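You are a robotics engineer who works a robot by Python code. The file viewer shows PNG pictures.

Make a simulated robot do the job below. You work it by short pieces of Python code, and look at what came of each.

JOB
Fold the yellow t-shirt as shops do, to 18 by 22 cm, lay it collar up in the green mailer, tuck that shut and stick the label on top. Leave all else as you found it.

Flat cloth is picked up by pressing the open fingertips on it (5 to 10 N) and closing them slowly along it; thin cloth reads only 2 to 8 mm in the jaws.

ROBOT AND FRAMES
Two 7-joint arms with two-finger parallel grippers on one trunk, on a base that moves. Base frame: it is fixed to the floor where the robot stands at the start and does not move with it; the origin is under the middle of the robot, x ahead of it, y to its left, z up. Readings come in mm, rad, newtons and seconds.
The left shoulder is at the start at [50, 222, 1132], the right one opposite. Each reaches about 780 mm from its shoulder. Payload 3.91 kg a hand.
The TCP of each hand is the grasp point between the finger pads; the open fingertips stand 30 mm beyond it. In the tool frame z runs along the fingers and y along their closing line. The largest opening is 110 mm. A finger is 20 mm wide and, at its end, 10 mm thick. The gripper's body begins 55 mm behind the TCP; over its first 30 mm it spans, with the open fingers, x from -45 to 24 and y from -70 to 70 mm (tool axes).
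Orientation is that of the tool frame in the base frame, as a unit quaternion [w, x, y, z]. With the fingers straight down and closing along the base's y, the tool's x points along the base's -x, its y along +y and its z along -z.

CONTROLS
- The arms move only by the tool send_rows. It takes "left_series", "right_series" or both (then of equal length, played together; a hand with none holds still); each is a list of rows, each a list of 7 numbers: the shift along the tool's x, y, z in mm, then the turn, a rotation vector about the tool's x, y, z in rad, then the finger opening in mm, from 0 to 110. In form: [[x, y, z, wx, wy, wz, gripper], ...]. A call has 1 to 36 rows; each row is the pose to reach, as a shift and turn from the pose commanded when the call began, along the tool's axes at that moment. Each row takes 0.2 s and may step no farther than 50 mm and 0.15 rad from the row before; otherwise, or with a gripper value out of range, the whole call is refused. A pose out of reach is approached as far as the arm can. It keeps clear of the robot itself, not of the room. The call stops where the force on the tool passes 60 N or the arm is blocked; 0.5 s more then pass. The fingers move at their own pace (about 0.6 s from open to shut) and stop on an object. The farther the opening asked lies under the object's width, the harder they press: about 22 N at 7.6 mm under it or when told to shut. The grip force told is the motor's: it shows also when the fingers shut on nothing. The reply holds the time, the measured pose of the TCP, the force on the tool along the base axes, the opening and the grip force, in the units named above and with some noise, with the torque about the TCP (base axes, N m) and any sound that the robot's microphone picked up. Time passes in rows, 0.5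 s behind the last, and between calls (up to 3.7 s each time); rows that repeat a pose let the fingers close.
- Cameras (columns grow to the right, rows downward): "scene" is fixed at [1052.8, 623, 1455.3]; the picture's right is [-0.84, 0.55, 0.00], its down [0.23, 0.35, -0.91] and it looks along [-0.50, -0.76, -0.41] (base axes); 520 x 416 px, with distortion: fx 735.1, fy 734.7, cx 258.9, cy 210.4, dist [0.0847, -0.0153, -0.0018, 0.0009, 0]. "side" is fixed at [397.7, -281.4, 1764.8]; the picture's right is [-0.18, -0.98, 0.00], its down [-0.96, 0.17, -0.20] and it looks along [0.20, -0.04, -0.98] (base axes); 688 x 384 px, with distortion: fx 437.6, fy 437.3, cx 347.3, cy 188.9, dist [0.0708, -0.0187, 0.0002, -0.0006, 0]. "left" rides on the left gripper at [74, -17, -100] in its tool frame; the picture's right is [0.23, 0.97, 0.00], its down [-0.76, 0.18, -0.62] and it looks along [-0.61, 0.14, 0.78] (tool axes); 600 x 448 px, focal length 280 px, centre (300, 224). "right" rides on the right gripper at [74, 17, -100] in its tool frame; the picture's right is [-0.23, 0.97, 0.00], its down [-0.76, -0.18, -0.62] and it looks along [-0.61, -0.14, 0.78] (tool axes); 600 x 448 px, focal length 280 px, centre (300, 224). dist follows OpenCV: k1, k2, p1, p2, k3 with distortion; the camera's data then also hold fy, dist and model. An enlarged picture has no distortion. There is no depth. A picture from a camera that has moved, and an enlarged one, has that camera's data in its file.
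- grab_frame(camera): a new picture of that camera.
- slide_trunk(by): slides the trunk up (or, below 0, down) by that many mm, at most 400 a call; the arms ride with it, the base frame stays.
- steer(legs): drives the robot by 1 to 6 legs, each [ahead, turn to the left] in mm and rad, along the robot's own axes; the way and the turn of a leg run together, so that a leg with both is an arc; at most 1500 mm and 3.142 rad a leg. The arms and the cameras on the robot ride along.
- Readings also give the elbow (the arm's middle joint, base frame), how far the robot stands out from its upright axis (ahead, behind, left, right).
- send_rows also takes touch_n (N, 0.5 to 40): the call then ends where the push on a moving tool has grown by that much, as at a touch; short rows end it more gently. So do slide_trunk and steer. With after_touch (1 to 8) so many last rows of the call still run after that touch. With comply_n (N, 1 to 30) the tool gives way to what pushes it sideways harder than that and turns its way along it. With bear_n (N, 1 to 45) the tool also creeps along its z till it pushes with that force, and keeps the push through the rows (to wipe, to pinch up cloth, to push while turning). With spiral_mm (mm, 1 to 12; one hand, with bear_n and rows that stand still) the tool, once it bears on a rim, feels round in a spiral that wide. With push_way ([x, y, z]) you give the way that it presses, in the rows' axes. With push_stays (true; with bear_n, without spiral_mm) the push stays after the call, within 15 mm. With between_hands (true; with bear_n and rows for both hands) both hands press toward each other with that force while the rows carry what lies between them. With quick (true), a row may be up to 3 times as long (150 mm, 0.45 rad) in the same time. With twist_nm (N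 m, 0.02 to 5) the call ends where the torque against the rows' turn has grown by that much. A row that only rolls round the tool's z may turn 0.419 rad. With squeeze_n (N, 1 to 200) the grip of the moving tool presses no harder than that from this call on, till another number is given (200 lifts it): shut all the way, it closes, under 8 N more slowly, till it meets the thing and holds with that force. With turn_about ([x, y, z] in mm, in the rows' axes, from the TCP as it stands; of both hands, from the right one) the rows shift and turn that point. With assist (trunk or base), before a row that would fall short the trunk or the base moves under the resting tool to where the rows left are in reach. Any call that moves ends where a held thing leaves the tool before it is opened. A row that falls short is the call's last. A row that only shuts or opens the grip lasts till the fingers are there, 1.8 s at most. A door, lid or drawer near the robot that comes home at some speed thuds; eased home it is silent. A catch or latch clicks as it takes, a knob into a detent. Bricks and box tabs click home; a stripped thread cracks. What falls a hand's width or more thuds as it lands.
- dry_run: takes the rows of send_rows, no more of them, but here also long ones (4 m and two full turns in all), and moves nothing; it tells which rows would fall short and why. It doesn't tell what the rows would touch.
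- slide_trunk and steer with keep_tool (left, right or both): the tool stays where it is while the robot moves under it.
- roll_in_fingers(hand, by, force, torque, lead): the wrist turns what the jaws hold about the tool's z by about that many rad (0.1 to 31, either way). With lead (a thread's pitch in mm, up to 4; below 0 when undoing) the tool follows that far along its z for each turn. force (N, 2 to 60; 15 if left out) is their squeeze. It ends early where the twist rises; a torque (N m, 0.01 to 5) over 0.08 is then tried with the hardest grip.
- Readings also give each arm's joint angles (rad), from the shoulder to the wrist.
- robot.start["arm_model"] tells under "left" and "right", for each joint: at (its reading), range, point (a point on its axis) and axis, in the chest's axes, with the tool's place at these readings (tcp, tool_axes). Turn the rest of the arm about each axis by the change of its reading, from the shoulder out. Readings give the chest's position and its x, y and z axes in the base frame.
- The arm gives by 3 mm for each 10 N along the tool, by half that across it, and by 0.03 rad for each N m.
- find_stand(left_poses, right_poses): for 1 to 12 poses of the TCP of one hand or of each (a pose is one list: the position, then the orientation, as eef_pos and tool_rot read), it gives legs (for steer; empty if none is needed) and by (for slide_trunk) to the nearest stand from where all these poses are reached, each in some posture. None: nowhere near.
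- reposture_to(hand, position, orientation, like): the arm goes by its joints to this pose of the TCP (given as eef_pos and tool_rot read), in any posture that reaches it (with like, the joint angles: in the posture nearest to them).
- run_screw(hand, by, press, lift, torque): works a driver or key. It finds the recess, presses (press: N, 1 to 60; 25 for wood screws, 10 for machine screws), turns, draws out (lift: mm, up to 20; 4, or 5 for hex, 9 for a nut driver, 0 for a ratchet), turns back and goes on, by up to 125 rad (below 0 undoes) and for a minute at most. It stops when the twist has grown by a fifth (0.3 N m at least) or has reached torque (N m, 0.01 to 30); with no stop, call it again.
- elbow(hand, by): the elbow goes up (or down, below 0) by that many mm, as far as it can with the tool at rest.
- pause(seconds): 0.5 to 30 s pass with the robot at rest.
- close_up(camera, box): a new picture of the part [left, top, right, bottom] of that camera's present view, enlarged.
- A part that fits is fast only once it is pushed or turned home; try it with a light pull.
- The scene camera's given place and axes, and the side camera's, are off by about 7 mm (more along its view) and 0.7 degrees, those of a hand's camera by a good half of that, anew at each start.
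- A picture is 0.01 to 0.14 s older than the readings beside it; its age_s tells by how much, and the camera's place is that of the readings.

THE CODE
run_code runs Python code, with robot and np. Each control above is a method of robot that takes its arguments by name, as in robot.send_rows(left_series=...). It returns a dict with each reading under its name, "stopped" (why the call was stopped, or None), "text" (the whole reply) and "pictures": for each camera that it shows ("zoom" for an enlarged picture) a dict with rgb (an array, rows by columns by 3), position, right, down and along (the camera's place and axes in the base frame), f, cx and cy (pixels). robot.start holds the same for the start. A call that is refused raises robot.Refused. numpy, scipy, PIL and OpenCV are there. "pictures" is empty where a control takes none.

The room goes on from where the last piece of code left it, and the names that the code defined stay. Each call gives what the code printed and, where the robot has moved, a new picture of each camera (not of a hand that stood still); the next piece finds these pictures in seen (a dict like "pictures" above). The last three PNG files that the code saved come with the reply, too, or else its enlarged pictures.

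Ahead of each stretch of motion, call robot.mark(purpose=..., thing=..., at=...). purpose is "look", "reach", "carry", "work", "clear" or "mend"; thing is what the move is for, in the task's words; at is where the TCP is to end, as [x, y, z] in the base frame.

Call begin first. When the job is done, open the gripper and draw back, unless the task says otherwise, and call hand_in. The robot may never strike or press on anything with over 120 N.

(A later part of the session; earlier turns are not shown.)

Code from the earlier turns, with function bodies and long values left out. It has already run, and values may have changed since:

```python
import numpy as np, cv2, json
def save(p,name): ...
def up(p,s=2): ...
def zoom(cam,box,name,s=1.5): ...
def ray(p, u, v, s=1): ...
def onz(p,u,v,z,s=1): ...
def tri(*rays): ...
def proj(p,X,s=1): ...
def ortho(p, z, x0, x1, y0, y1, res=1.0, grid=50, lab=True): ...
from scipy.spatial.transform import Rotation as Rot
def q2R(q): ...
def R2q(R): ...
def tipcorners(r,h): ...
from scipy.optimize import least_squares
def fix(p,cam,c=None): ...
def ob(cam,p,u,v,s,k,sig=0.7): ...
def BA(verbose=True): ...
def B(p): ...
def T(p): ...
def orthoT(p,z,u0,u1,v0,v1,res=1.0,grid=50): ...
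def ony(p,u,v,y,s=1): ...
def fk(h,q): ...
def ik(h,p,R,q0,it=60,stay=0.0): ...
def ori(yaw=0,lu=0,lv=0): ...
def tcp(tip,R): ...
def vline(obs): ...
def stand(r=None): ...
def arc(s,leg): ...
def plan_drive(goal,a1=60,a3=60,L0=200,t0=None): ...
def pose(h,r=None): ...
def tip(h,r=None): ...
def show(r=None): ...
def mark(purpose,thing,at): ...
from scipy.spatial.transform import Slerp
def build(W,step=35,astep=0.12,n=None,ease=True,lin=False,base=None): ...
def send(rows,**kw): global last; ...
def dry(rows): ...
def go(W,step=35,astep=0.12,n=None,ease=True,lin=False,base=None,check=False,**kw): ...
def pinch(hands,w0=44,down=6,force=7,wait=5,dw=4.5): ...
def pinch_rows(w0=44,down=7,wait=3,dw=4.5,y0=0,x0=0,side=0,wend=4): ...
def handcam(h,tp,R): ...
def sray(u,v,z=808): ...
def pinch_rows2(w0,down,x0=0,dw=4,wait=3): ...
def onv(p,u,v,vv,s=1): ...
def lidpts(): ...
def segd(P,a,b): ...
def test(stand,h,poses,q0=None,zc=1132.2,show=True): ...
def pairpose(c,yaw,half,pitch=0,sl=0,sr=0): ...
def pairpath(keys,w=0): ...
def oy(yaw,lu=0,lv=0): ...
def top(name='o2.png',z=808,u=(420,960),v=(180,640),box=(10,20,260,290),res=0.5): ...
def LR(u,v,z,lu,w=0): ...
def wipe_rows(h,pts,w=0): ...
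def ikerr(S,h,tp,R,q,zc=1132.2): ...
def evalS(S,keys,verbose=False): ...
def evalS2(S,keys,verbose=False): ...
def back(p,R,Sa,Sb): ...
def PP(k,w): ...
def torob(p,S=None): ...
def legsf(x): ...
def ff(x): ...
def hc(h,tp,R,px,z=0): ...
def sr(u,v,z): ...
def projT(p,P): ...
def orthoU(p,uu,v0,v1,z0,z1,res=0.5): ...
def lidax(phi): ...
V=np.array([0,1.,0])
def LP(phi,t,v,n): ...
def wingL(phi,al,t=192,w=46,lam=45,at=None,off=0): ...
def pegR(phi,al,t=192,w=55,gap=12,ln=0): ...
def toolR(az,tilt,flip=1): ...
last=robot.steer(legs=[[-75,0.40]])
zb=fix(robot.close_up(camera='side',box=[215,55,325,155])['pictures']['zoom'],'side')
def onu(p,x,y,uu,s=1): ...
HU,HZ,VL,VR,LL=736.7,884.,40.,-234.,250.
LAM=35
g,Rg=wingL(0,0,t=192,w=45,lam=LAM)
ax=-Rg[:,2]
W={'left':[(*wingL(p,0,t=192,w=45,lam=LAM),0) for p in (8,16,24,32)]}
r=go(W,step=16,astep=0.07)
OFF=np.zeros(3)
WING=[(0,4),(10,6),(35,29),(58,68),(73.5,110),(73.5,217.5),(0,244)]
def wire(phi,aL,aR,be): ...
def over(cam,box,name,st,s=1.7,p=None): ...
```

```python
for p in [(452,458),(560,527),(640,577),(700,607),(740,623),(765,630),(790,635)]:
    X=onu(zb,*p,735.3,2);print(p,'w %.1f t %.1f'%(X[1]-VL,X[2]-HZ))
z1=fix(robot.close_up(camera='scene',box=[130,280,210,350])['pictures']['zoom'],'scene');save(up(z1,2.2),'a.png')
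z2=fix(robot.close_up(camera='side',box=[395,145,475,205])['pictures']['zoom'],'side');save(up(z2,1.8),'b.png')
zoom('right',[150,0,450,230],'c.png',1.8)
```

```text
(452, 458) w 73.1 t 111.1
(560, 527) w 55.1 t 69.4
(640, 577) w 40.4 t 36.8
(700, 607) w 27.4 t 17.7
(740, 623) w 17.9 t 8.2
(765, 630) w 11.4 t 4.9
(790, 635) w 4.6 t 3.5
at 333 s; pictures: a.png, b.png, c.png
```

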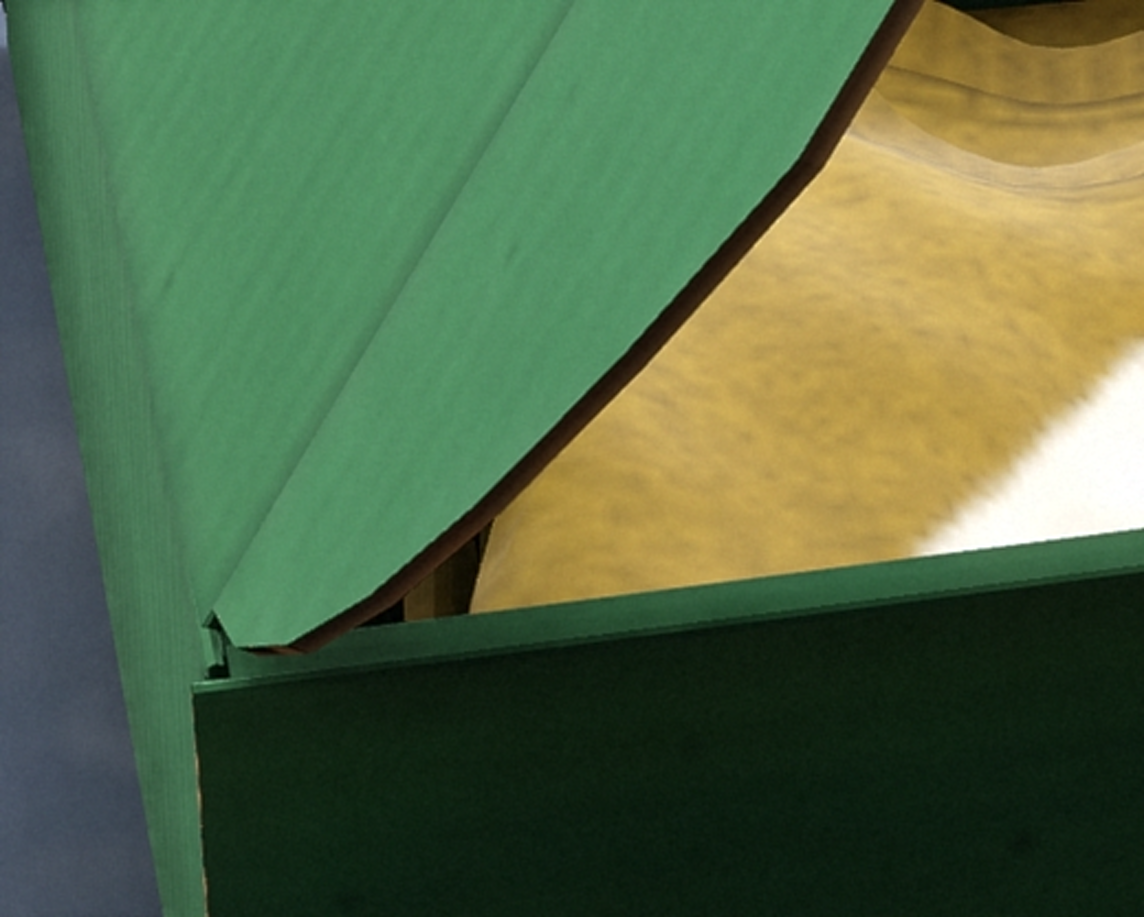

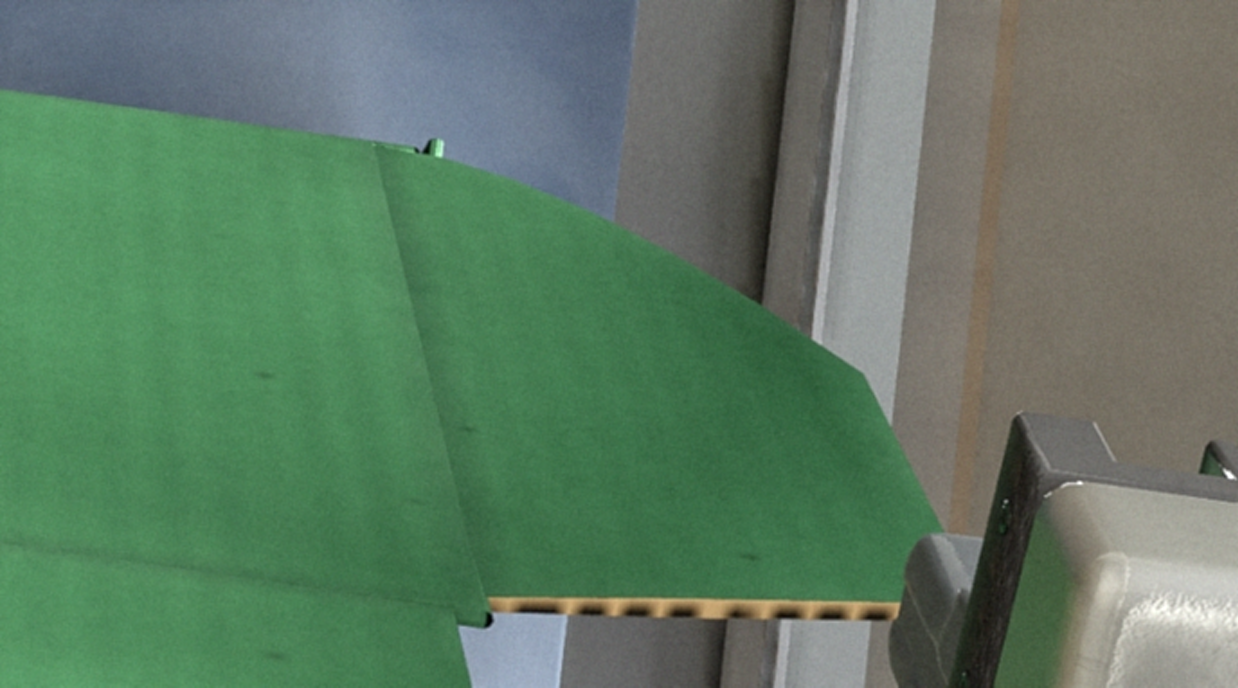

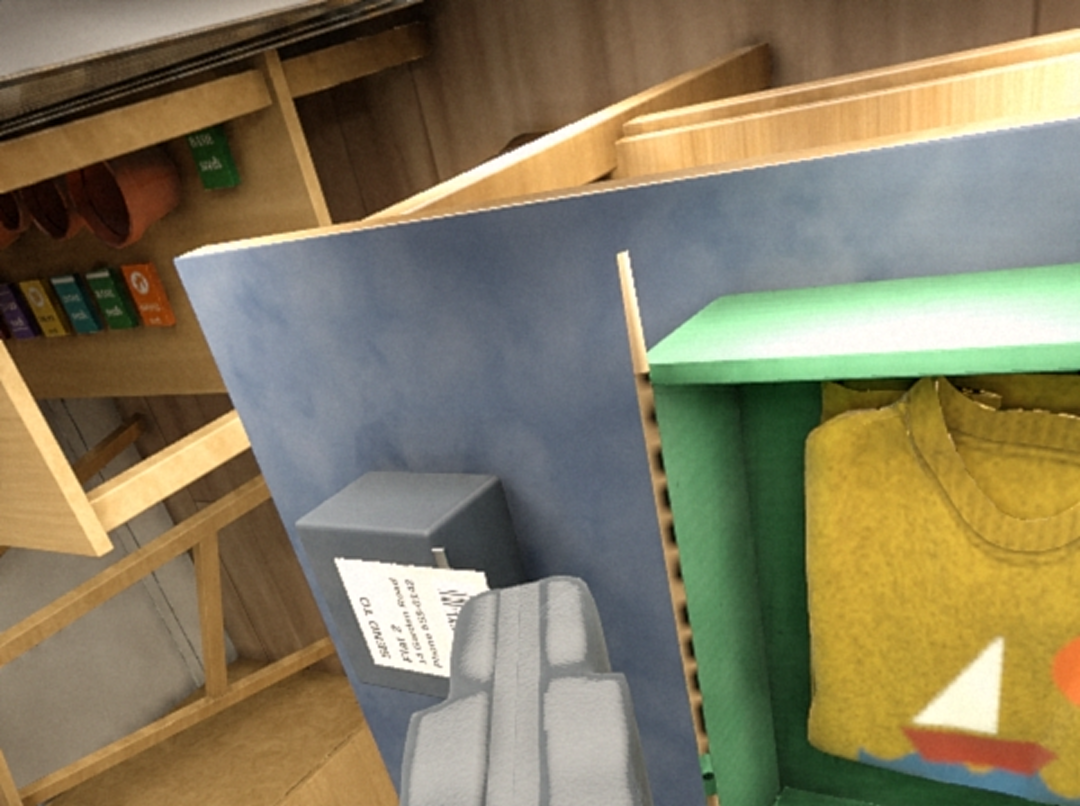

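```python
WING=[(0,3.5),(11.4,4.9),(18,8.2),(27.4,17.7),(40.4,36.8),(55,69.4),(73.3,111),(73.5,217.5),(0,244)]
def WL(phi,al,lam=LAM): return wingL(phi,al,t=192,w=45,lam=lam)
def PR(phi,al,gap=12,t=192):
    return pegR(phi,al,t=t,w=54,gap=gap,ln=np.interp(al,[0,35,75,120],[0,8,20,22]))
sched=[(27,10),(21,30),(14,52),(13,72),(13,93)]
low=[(22,93),(32,93),(42,93)]
S=stand();ql=np.array(last['left_joint angles']);qr=np.array(last['right_joint angles'])
for ph,al in sched+low:
    ql,el,pl=ikerr(S,'left',*WL(ph,al),ql);qr,er,pr=ikerr(S,'right',*PR(ph,al),qr)
    print(ph,al,'L %.0f'%el,ql.round(2).tolist(),pl[3].round(),pl[5].round(),'R %.0f'%er,qr.round(2).tolist(),pr[3].round(),pr[5].round())
W={'left':[(*WL(32,0),0),(*WL(32,0),0)]+[(*WL(p,a),0) for p,a in sched+low],
   'right':[(*PR(32,0,gap=22,t=245),0),(*PR(32,0,gap=17),0)]+[(*PR(p,a),0) for p,a in sched+low]}
r=go(W,step=22,astep=0.11,check=True)
```

```text
27 10 L 0 [2.06, 0.86, -1.89, 2.06, -1.82, 0.82, 0.14] [ 485.  491. 1224.] [ 541.  209. 1202.] R 0 [1.71, 0.76, -1.39, 1.27, 1.48, -1.36, -1.35] [ 270. -330. 1167.] [ 544. -289. 1248.]
21 30 L 0 [2.04, 0.8, -1.86, 2.09, -2.0, 0.94, 0.67] [ 494.  474. 1227.] [ 523.  188. 1201.] R 0 [1.72, 0.73, -1.4, 1.24, 1.49, -1.38, -1.36] [ 276. -326. 1169.] [ 549. -287. 1252.]
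14 52 L 0 [2.03, 0.65, -1.82, 2.02, -2.01, 1.15, 1.11] [ 507.  433. 1239.] [ 516.  145. 1212.] R 0 [1.73, 0.7, -1.4, 1.22, 1.49, -1.41, -1.35] [ 283. -320. 1173.] [ 556. -276. 1258.]
13 72 L 0 [2.03, 0.46, -1.8, 1.94, -2.04, 1.39, 1.53] [ 515.  378. 1249.] [ 494.   93. 1210.] R 0 [1.7, 0.79, -1.39, 1.41, 1.44, -1.32, -1.24] [ 263. -335. 1165.] [ 530. -262. 1247.]
13 93 L 0 [2.0, 0.25, -1.79, 1.76, -1.99, 1.6, 1.85] [ 515.  315. 1251.] [ 486.   31. 1208.] R 0 [1.7, 0.81, -1.4, 1.52, 1.41, -1.3, -1.15] [ 257. -338. 1163.] [ 518. -243. 1242.]
22 93 L 0 [2.0, 0.18, -1.87, 1.91, -2.13, 1.69, 2.07] [ 512.  297. 1251.] [ 439.   31. 1165.] R 0 [1.62, 1.0, -1.4, 1.8, 1.27, -1.12, -1.02] [ 208. -362. 1144.] [ 465. -243. 1203.]
32 93 L 0 [1.97, 0.06, -1.98, 2.01, -2.26, 1.83, 2.3] [ 508.  261. 1241.] [ 394.   31. 1109.] R 0 [1.5, 1.17, -1.42, 2.02, 1.02, -0.9, -0.85] [ 158. -375. 1125.] [ 413. -243. 1151.]
42 93 L 0 [1.92, -0.1, -2.12, 2.02, -2.35, 1.97, 2.51] [ 496.  215. 1223.] [ 361.   31. 1046.] R 0 [1.31, 1.3, -1.44, 2.16, 0.6, -0.68, -0.57] [ 117. -378. 1110.] [ 372. -243. 1091.]
rows 26
DRY every row is in reach
at 333 s; pictures: scene, side
```

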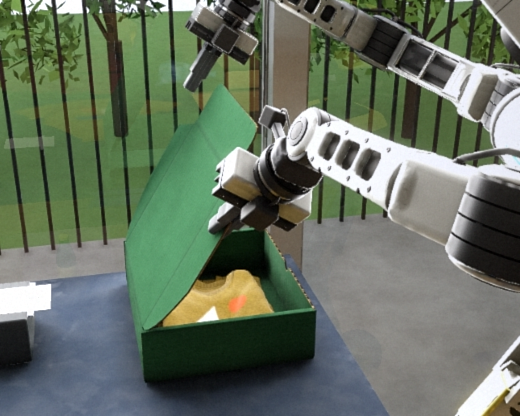

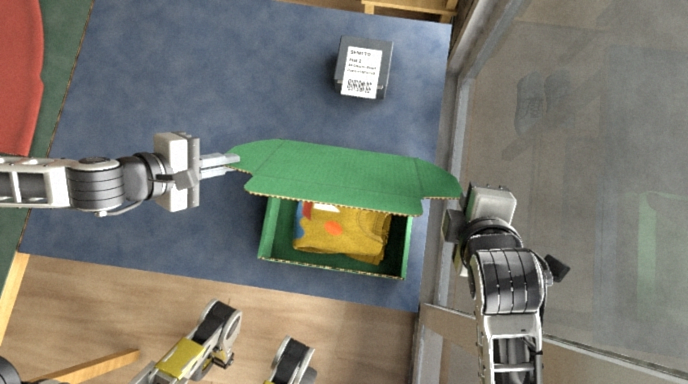

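```python
sched=[(27,10),(21,30),(14,52),(13,73),(13,95)]
W={'left':[(*WL(32,0),0),(*WL(32,0),0)]+[(*WL(p,a),0) for p,a in sched],
   'right':[(*PR(32,0,gap=24,t=245),0),(*PR(32,0,gap=18),0)]+[(*PR(p,a),0) for p,a in sched]}
mark('work','green mailer (fold in the wings of the lid)',WL(13,95)[0]-30*WL(13,95)[1][:,2])
r=go(W,step=20,astep=0.10)
p1=over('side',[215,90,485,290],'a.png',(13,95,95,0),1.8)
p2=over('scene',[80,60,330,390],'b.png',(13,95,95,0),2)
```

```text
rows 24
t 338.0 stopped None stand [128.8 146.4 -17.4] chest z 1128.8
  left tip [ 652.4   40.5 1059.8] z [0.74, 0.06, -0.67] x [0.66, 0.09, 0.74] w 4.8 gf 22.0 F [-0.3 10.1  0. ] elbow [ 516.5  312.2 1245. ] q [1.99, 0.24, -1.78, 1.74, -1.99, 1.64, 1.89]
  right tip [ 639.6 -245.6 1060.9] z [0.56, 0.01, -0.83] x [0.01, -1.0, -0.01] w 0.0 gf 16.8 F [  0.1 -12.5   3.3] elbow [ 255.4 -339.3 1160. ] q [1.7, 0.82, -1.38, 1.51, 1.43, -1.31, -1.17]
   ["left joints allow a turn about the tool's z of: [4.887, -1.396]", "right joints allow a turn about the tool's z of: [4.189, -1.745]", 'stops so far: 1']
at 338 s; pictures: scene, right, left, side, a.png, b.png
```

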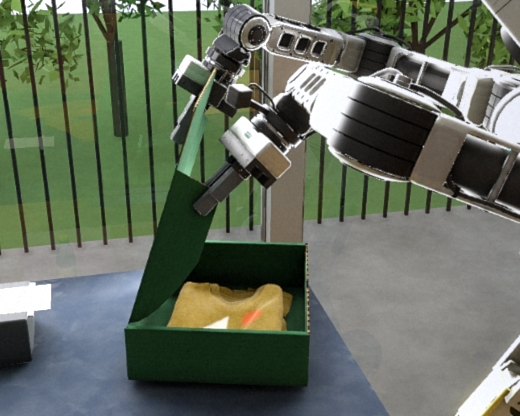

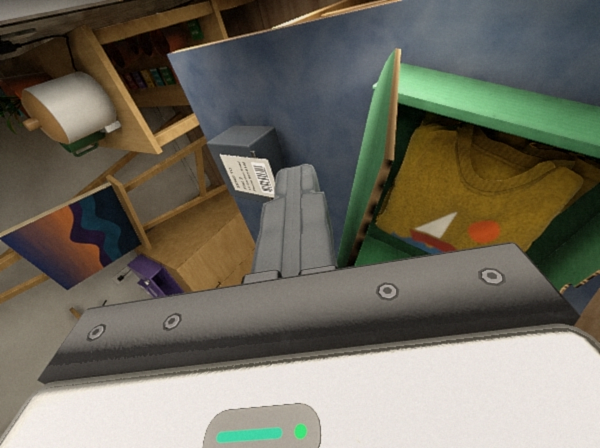

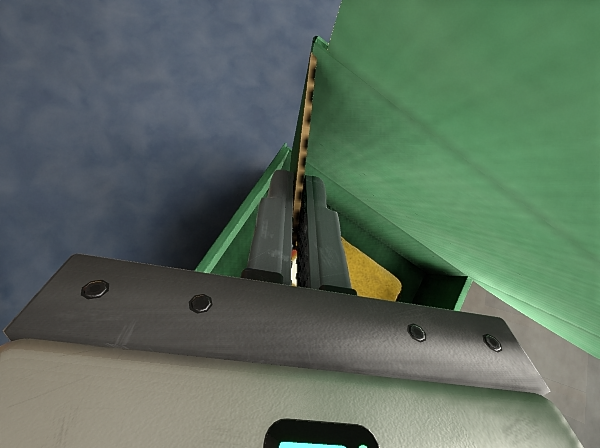

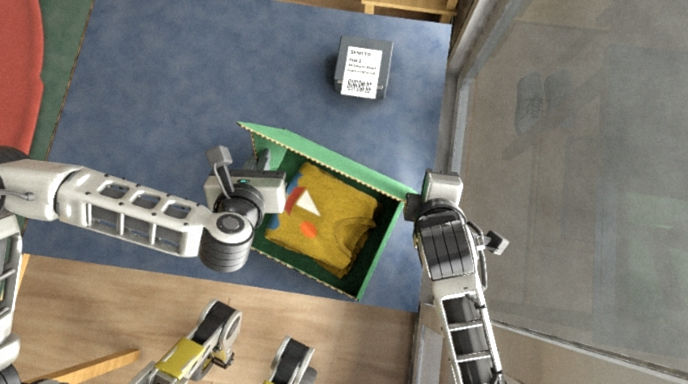

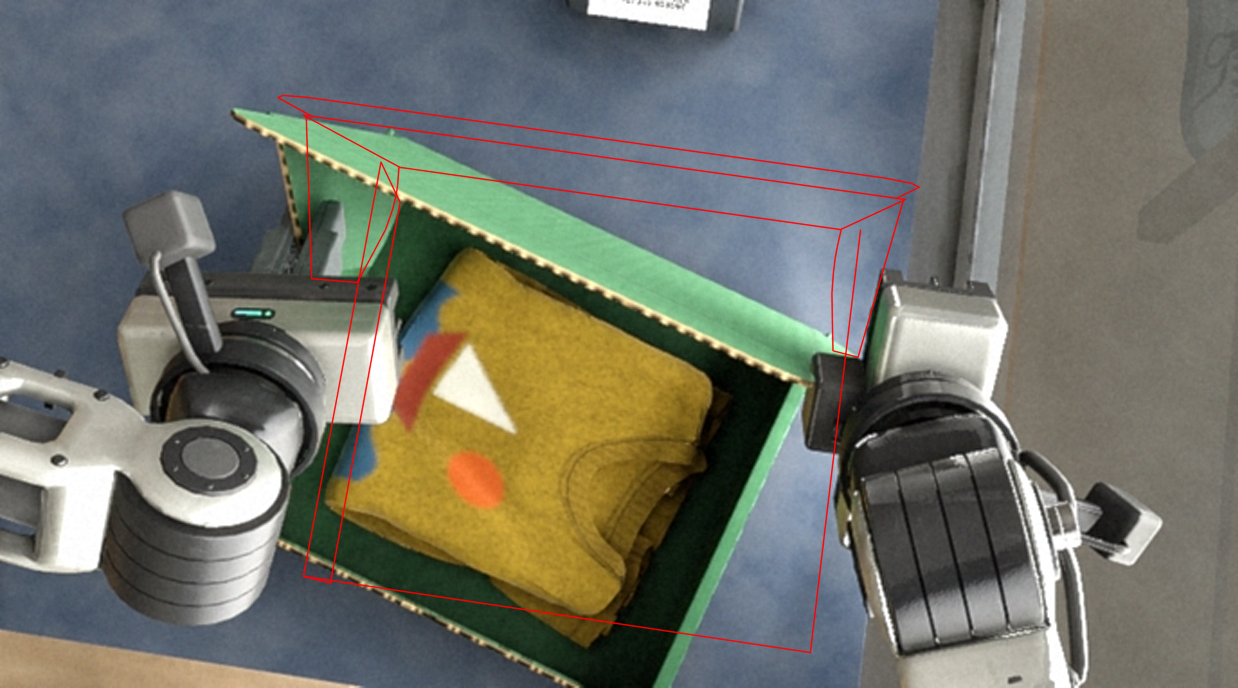

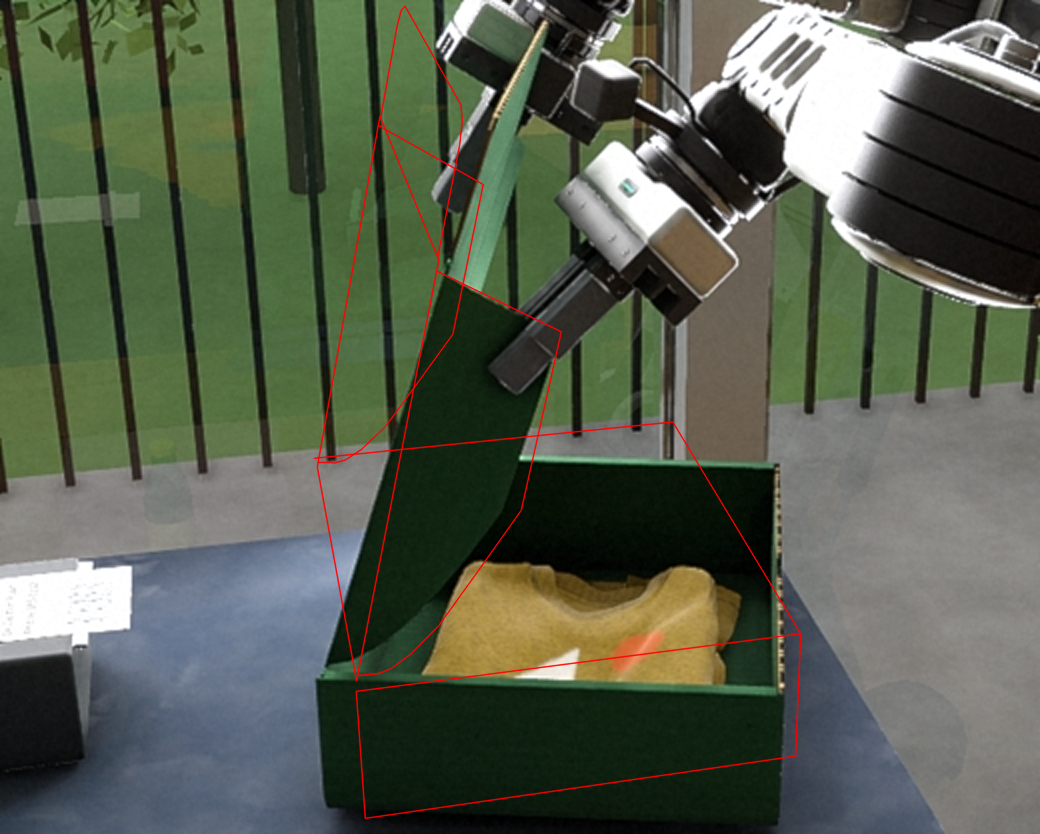

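```python
z1=fix(robot.close_up(camera='side',box=[225,105,465,315])['pictures']['zoom'],'side');save(up(z1,2),'a.png')
z2=fix(robot.close_up(camera='scene',box=[110,220,330,400])['pictures']['zoom'],'scene');save(up(z2,2.2),'b.png')
z3=fix(robot.close_up(camera='right',box=[230,20,530,300])['pictures']['zoom'],'right');save(up(z3,1.8),'c.png')
```

```text
at 338 s; pictures: a.png, b.png, c.png
```

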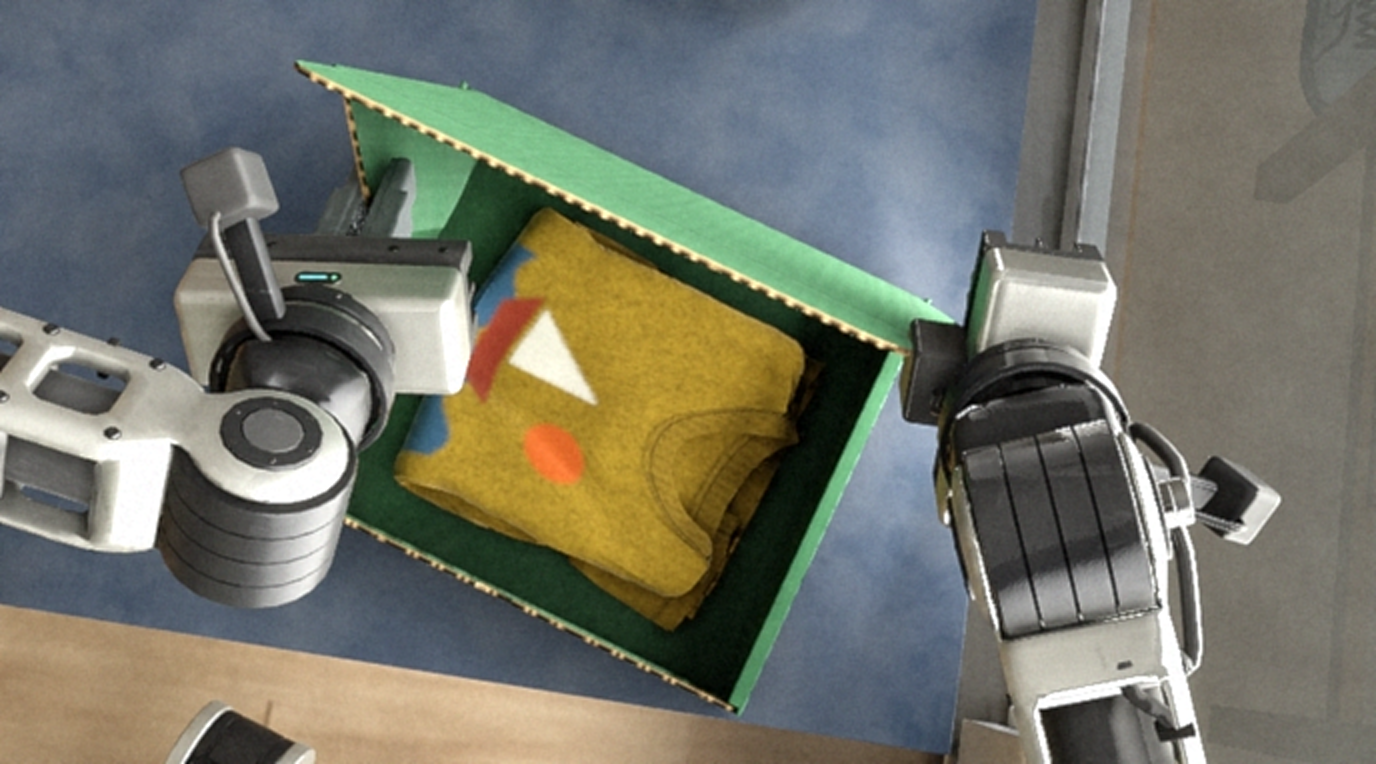

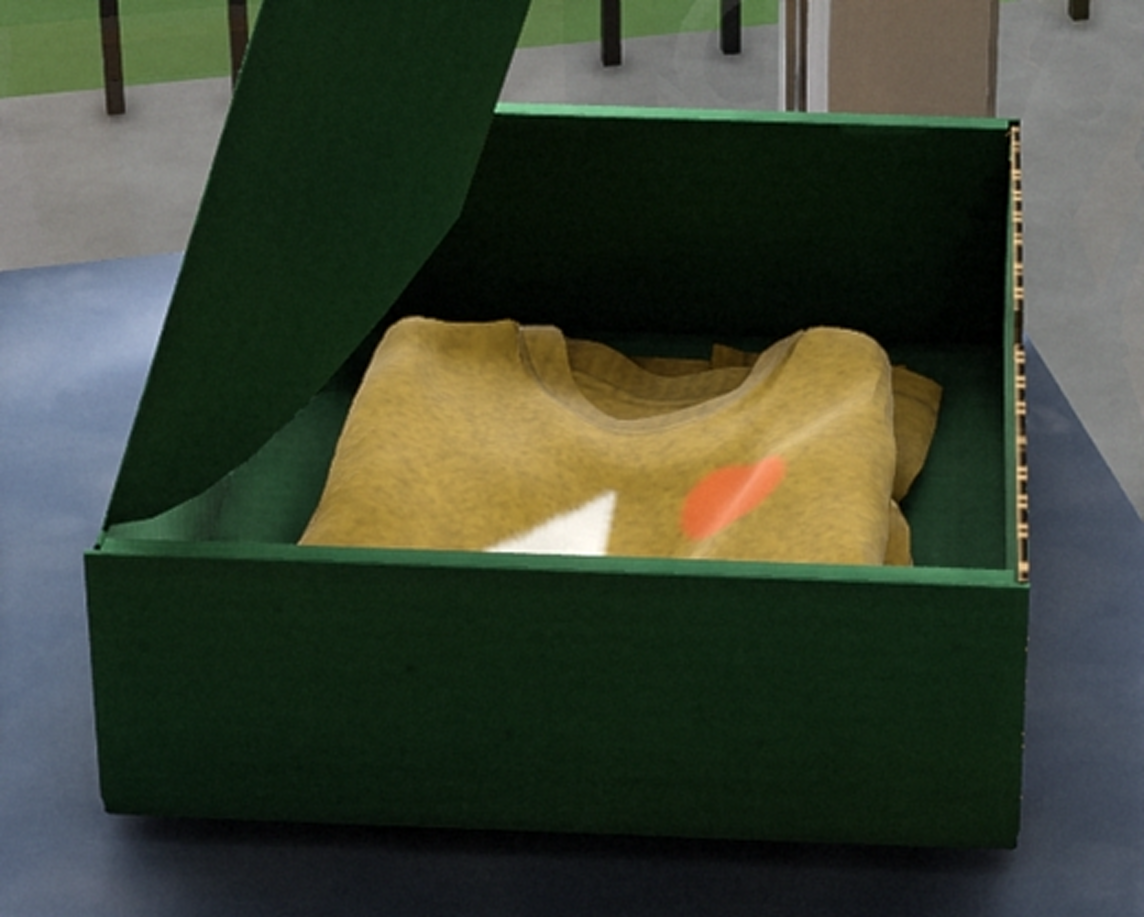

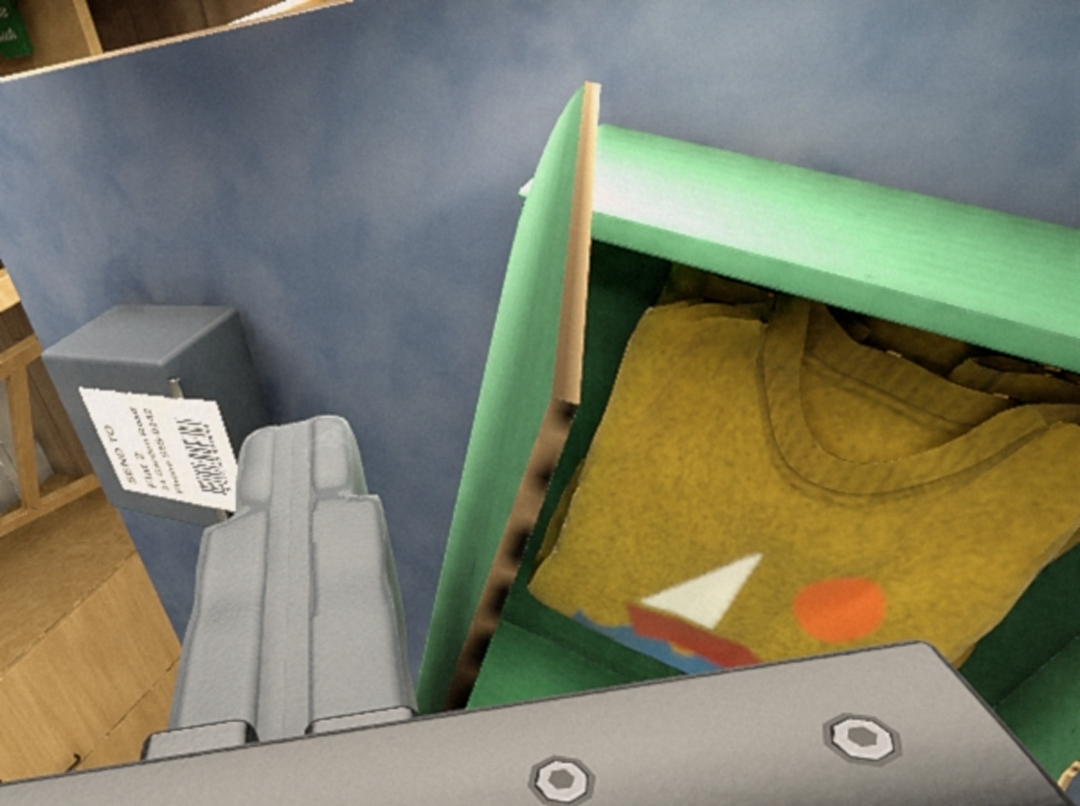

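```python
C0=np.array([610.,-97,800]);BP=np.zeros(6)
def BX(P,bp=None):
    bp=BP if bp is None else bp
    return (np.asarray(P,float)-C0)@Rot.from_rotvec(np.radians(bp[3:])).as_matrix().T+C0+bp[:3]
def BR(R,bp=None):
    bp=BP if bp is None else bp
    return Rot.from_rotvec(np.radians(bp[3:])).as_matrix()@R
def feat(k,st):
    phi,aL,aR,be=st;a,b=lidax(phi)
    if k[0]=='box': return np.array(k[1:],float)
    if k[0]=='lid': return LP(phi,k[1],k[2],0)
    if k[0]=='L': return LP(phi,k[2],VL,0)+k[1]*(np.cos(np.radians(aL))*V+np.sin(np.radians(aL))*b)
    if k[0]=='R': return LP(phi,k[2],VR,0)+k[1]*(-np.cos(np.radians(aR))*V+np.sin(np.radians(aR))*b)
    if k[0]=='T': return LP(phi,LL,k[1],0)+k[2]*(np.cos(np.radians(be))*a+np.sin(np.radians(be))*b)
def fitbox(obs,x0,flat=False):
    x0=np.array(x0,float)
    def res(x):
        o=[]
        for k,p,px,s in obs:
            X=BX(feat(k,x[6:]),x[:6]);og,d=ray(p,px[0],px[1],s);o+=list(np.cross(X-T(og),T(d)))
        o+=list(0.01*(x-x0))
        if flat: o+=list(3*x[2:5])
        return np.array(o)
    f=least_squares(res,x0);e=np.linalg.norm(f.fun[:3*len(obs)].reshape(-1,3),axis=1)
    print('pose',f.x[:6].round(1),'phi,aL,aR,be',f.x[6:].round(1),'res',e.round(1));return f.x
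obs=[(('box',738,52,885),z2,(85,553),2.2),(('box',738,52,885),z1,(464,84),2),(('box',738,52,801),z2,(106,813),2.2),(('box',482,52,885),z2,(1029,586),2.2),(('box',482,52,801),z2,(1017,849),2.2),
(('box',482,-246,885),z2,(1019,120),2.2),(('box',482,-246,885),z1,(738,714),2),(('box',738,-246,885),z1,(929,299),2),(('box',738,-246,885),z3,(521,191),1.8),
(('L',73.3,111),z2,(459,217),2.2),(('R',73.3,111),z3,(592,84),1.8),(('R',73.5,217.5),z3,(566,402),1.8),(('L',0,244),z1,(347,95),2),(('T',31,71),z1,(300,66),2)]
x=fitbox(obs,[0,0,0,0,0,-17,13,110,10,0])
_w=wire
def wire(*st): return [BX(l) for l in _w(*st)]
BP=x[:6];ST=x[6:]
over('side',None,'a.png',ST,2,p=z1);over('right',None,'c.png',ST,1.8,p=z3)
print([BX(p).round(1) for p in[(738,52,800),(738,-246,800),(482,52,800),(482,-246,800)]])
```

```text
pose [-16.8  42.1   2.8   1.7  -0.1 -17. ] phi,aL,aR,be [ 20.4 121.2  -0.7 -10.1] res [0.8 2.2 1.  0.2 1.  1.  2.3 1.7 1.8 0.9 2.1 2.7 4.8 0.8]
[array([759.3,  50. , 807. ]), array([ 672. , -234.8,  798. ]), array([514.5, 125. , 807.7]), array([ 427.2, -159.8,  798.7])]
at 338 s; pictures: a.png, c.png
```

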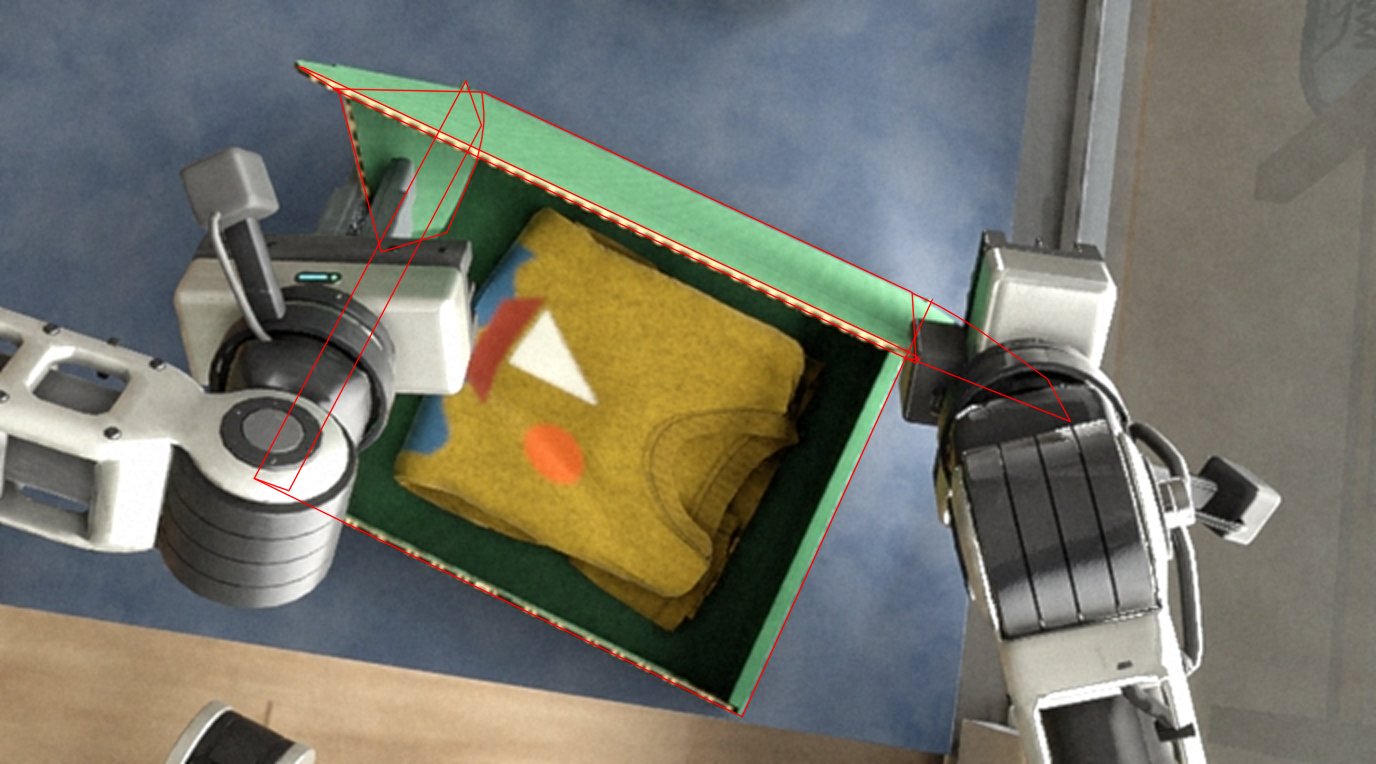

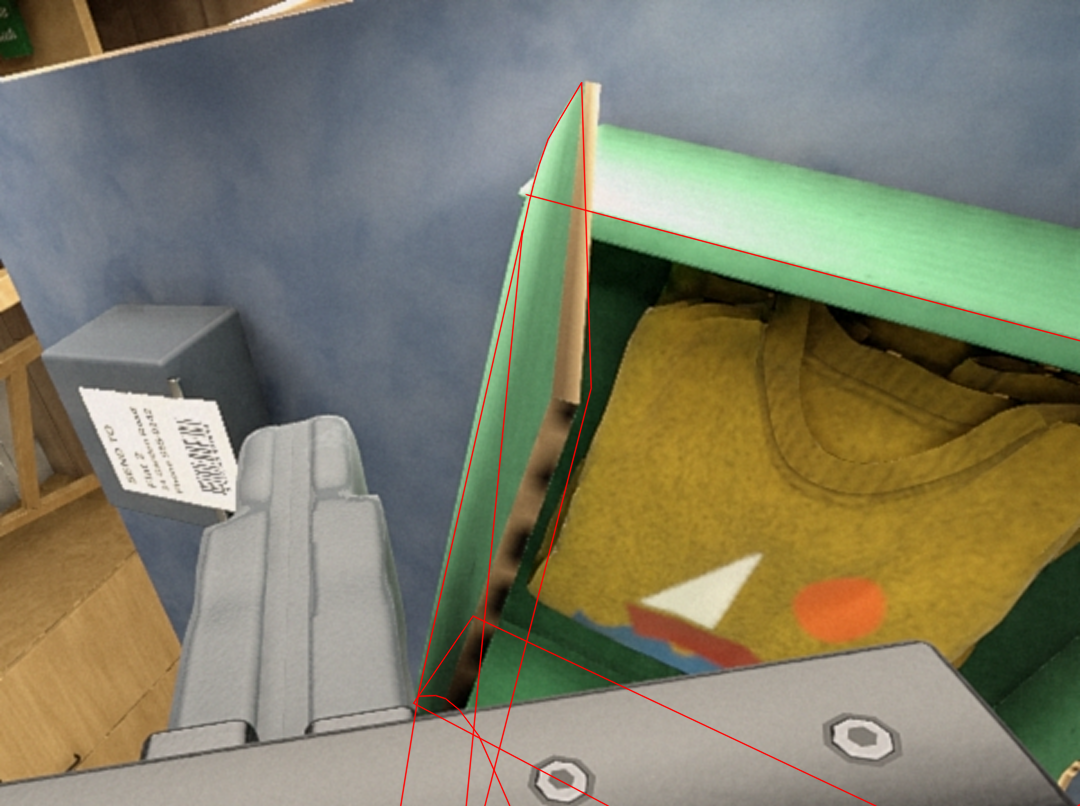

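```python
def wingR(phi,al,t=194,w=44,lam=15,up_=0):
    a,b=lidax(phi);al_=np.radians(al);l=np.radians(lam)
    d=-np.cos(al_)*V+np.sin(al_)*b;m=np.sin(al_)*V+np.cos(al_)*b
    z=-(np.cos(l)*a+np.sin(l)*d);y=m;x=np.cross(y,z)
    return LP(phi,t,VR,0)+w*d-up_*z,np.stack([x,y,z],1)
def X(pr,bp=None): return BX(pr[0],bp),BR(pr[1],bp)
print(wingR(0,0)[1].round(2),ori(90,0,-15).round(2))
gp,gR=X(wingR(18,2,up_=58));print(gp.round(1),gR.round(2))
t0,R0=tip('right'),pose('right')[1]
W={'right':[(t0+[-4,-22,6],R0,0),(t0+[-28,-34,48],Slerp([0,1],Rot.from_matrix([R0,gR]))(0.5).as_matrix(),8),(gp+[3,-4,0],gR,28)]}
r=go(W,step=16,check=True)
if 'every row is in reach' in r['text']:
    mark('mend','green mailer (right wing of the lid)',gp-30*gR[:,2])
    r=go(W,step=16)
    z1=fix(robot.close_up(camera='side',box=[225,105,465,315])['pictures']['zoom'],'side');over('side',None,'a.png',ST,2,p=z1)
    z2=fix(robot.close_up(camera='scene',box=[80,60,330,400])['pictures']['zoom'],'scene');over('scene',None,'b.png',ST,2.2,p=z2)
    z3=fix(robot.close_up(camera='right',box=[180,20,480,300])['pictures']['zoom'],'right');over('right',None,'c.png',ST,1.8,p=z3)
```

```text
[[-0.  -1.   0. ]
 [-1.   0.   0.3]
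 [-0.3  0.  -1. ]] [[-0.  -1.   0. ]
 [-1.   0.   0.3]
 [-0.3  0.  -1. ]]
[ 579.2 -265.6 1117.8] [[-0.2 -0.9  0.4]
 [-0.9  0.3  0.2]
 [-0.3 -0.3 -0.9]]
rows 9
DRY every row is in reach
rows 9
t 341.0 stopped None stand [128.8 146.4 -17.4] chest z 1128.7
  left tip [ 649.7   35.5 1062.1] z [0.74, 0.03, -0.67] x [0.67, 0.08, 0.74] w 3.1 gf 22.1 F [-3.1  1.6  1.2] elbow [ 514.   313.4 1249. ] q [2.01, 0.24, -1.78, 1.75, -1.98, 1.61, 1.88]
  right tip [ 582.9 -264.4 1116.4] z [0.38, 0.16, -0.91] x [-0.24, -0.93, -0.27] w 28.1 gf 0.1 F [ 3.1 -0.3 -1.3] elbow [ 245.3 -340.7 1186. ] q [1.82, 0.84, -1.32, 1.34, 1.71, -1.61, -1.02]
   ["right joints allow a turn about the tool's z of: [4.014, -1.92]", 'stops so far: 1']
at 341 s; pictures: scene, right, left, side, a.png, b.png, c.png
```

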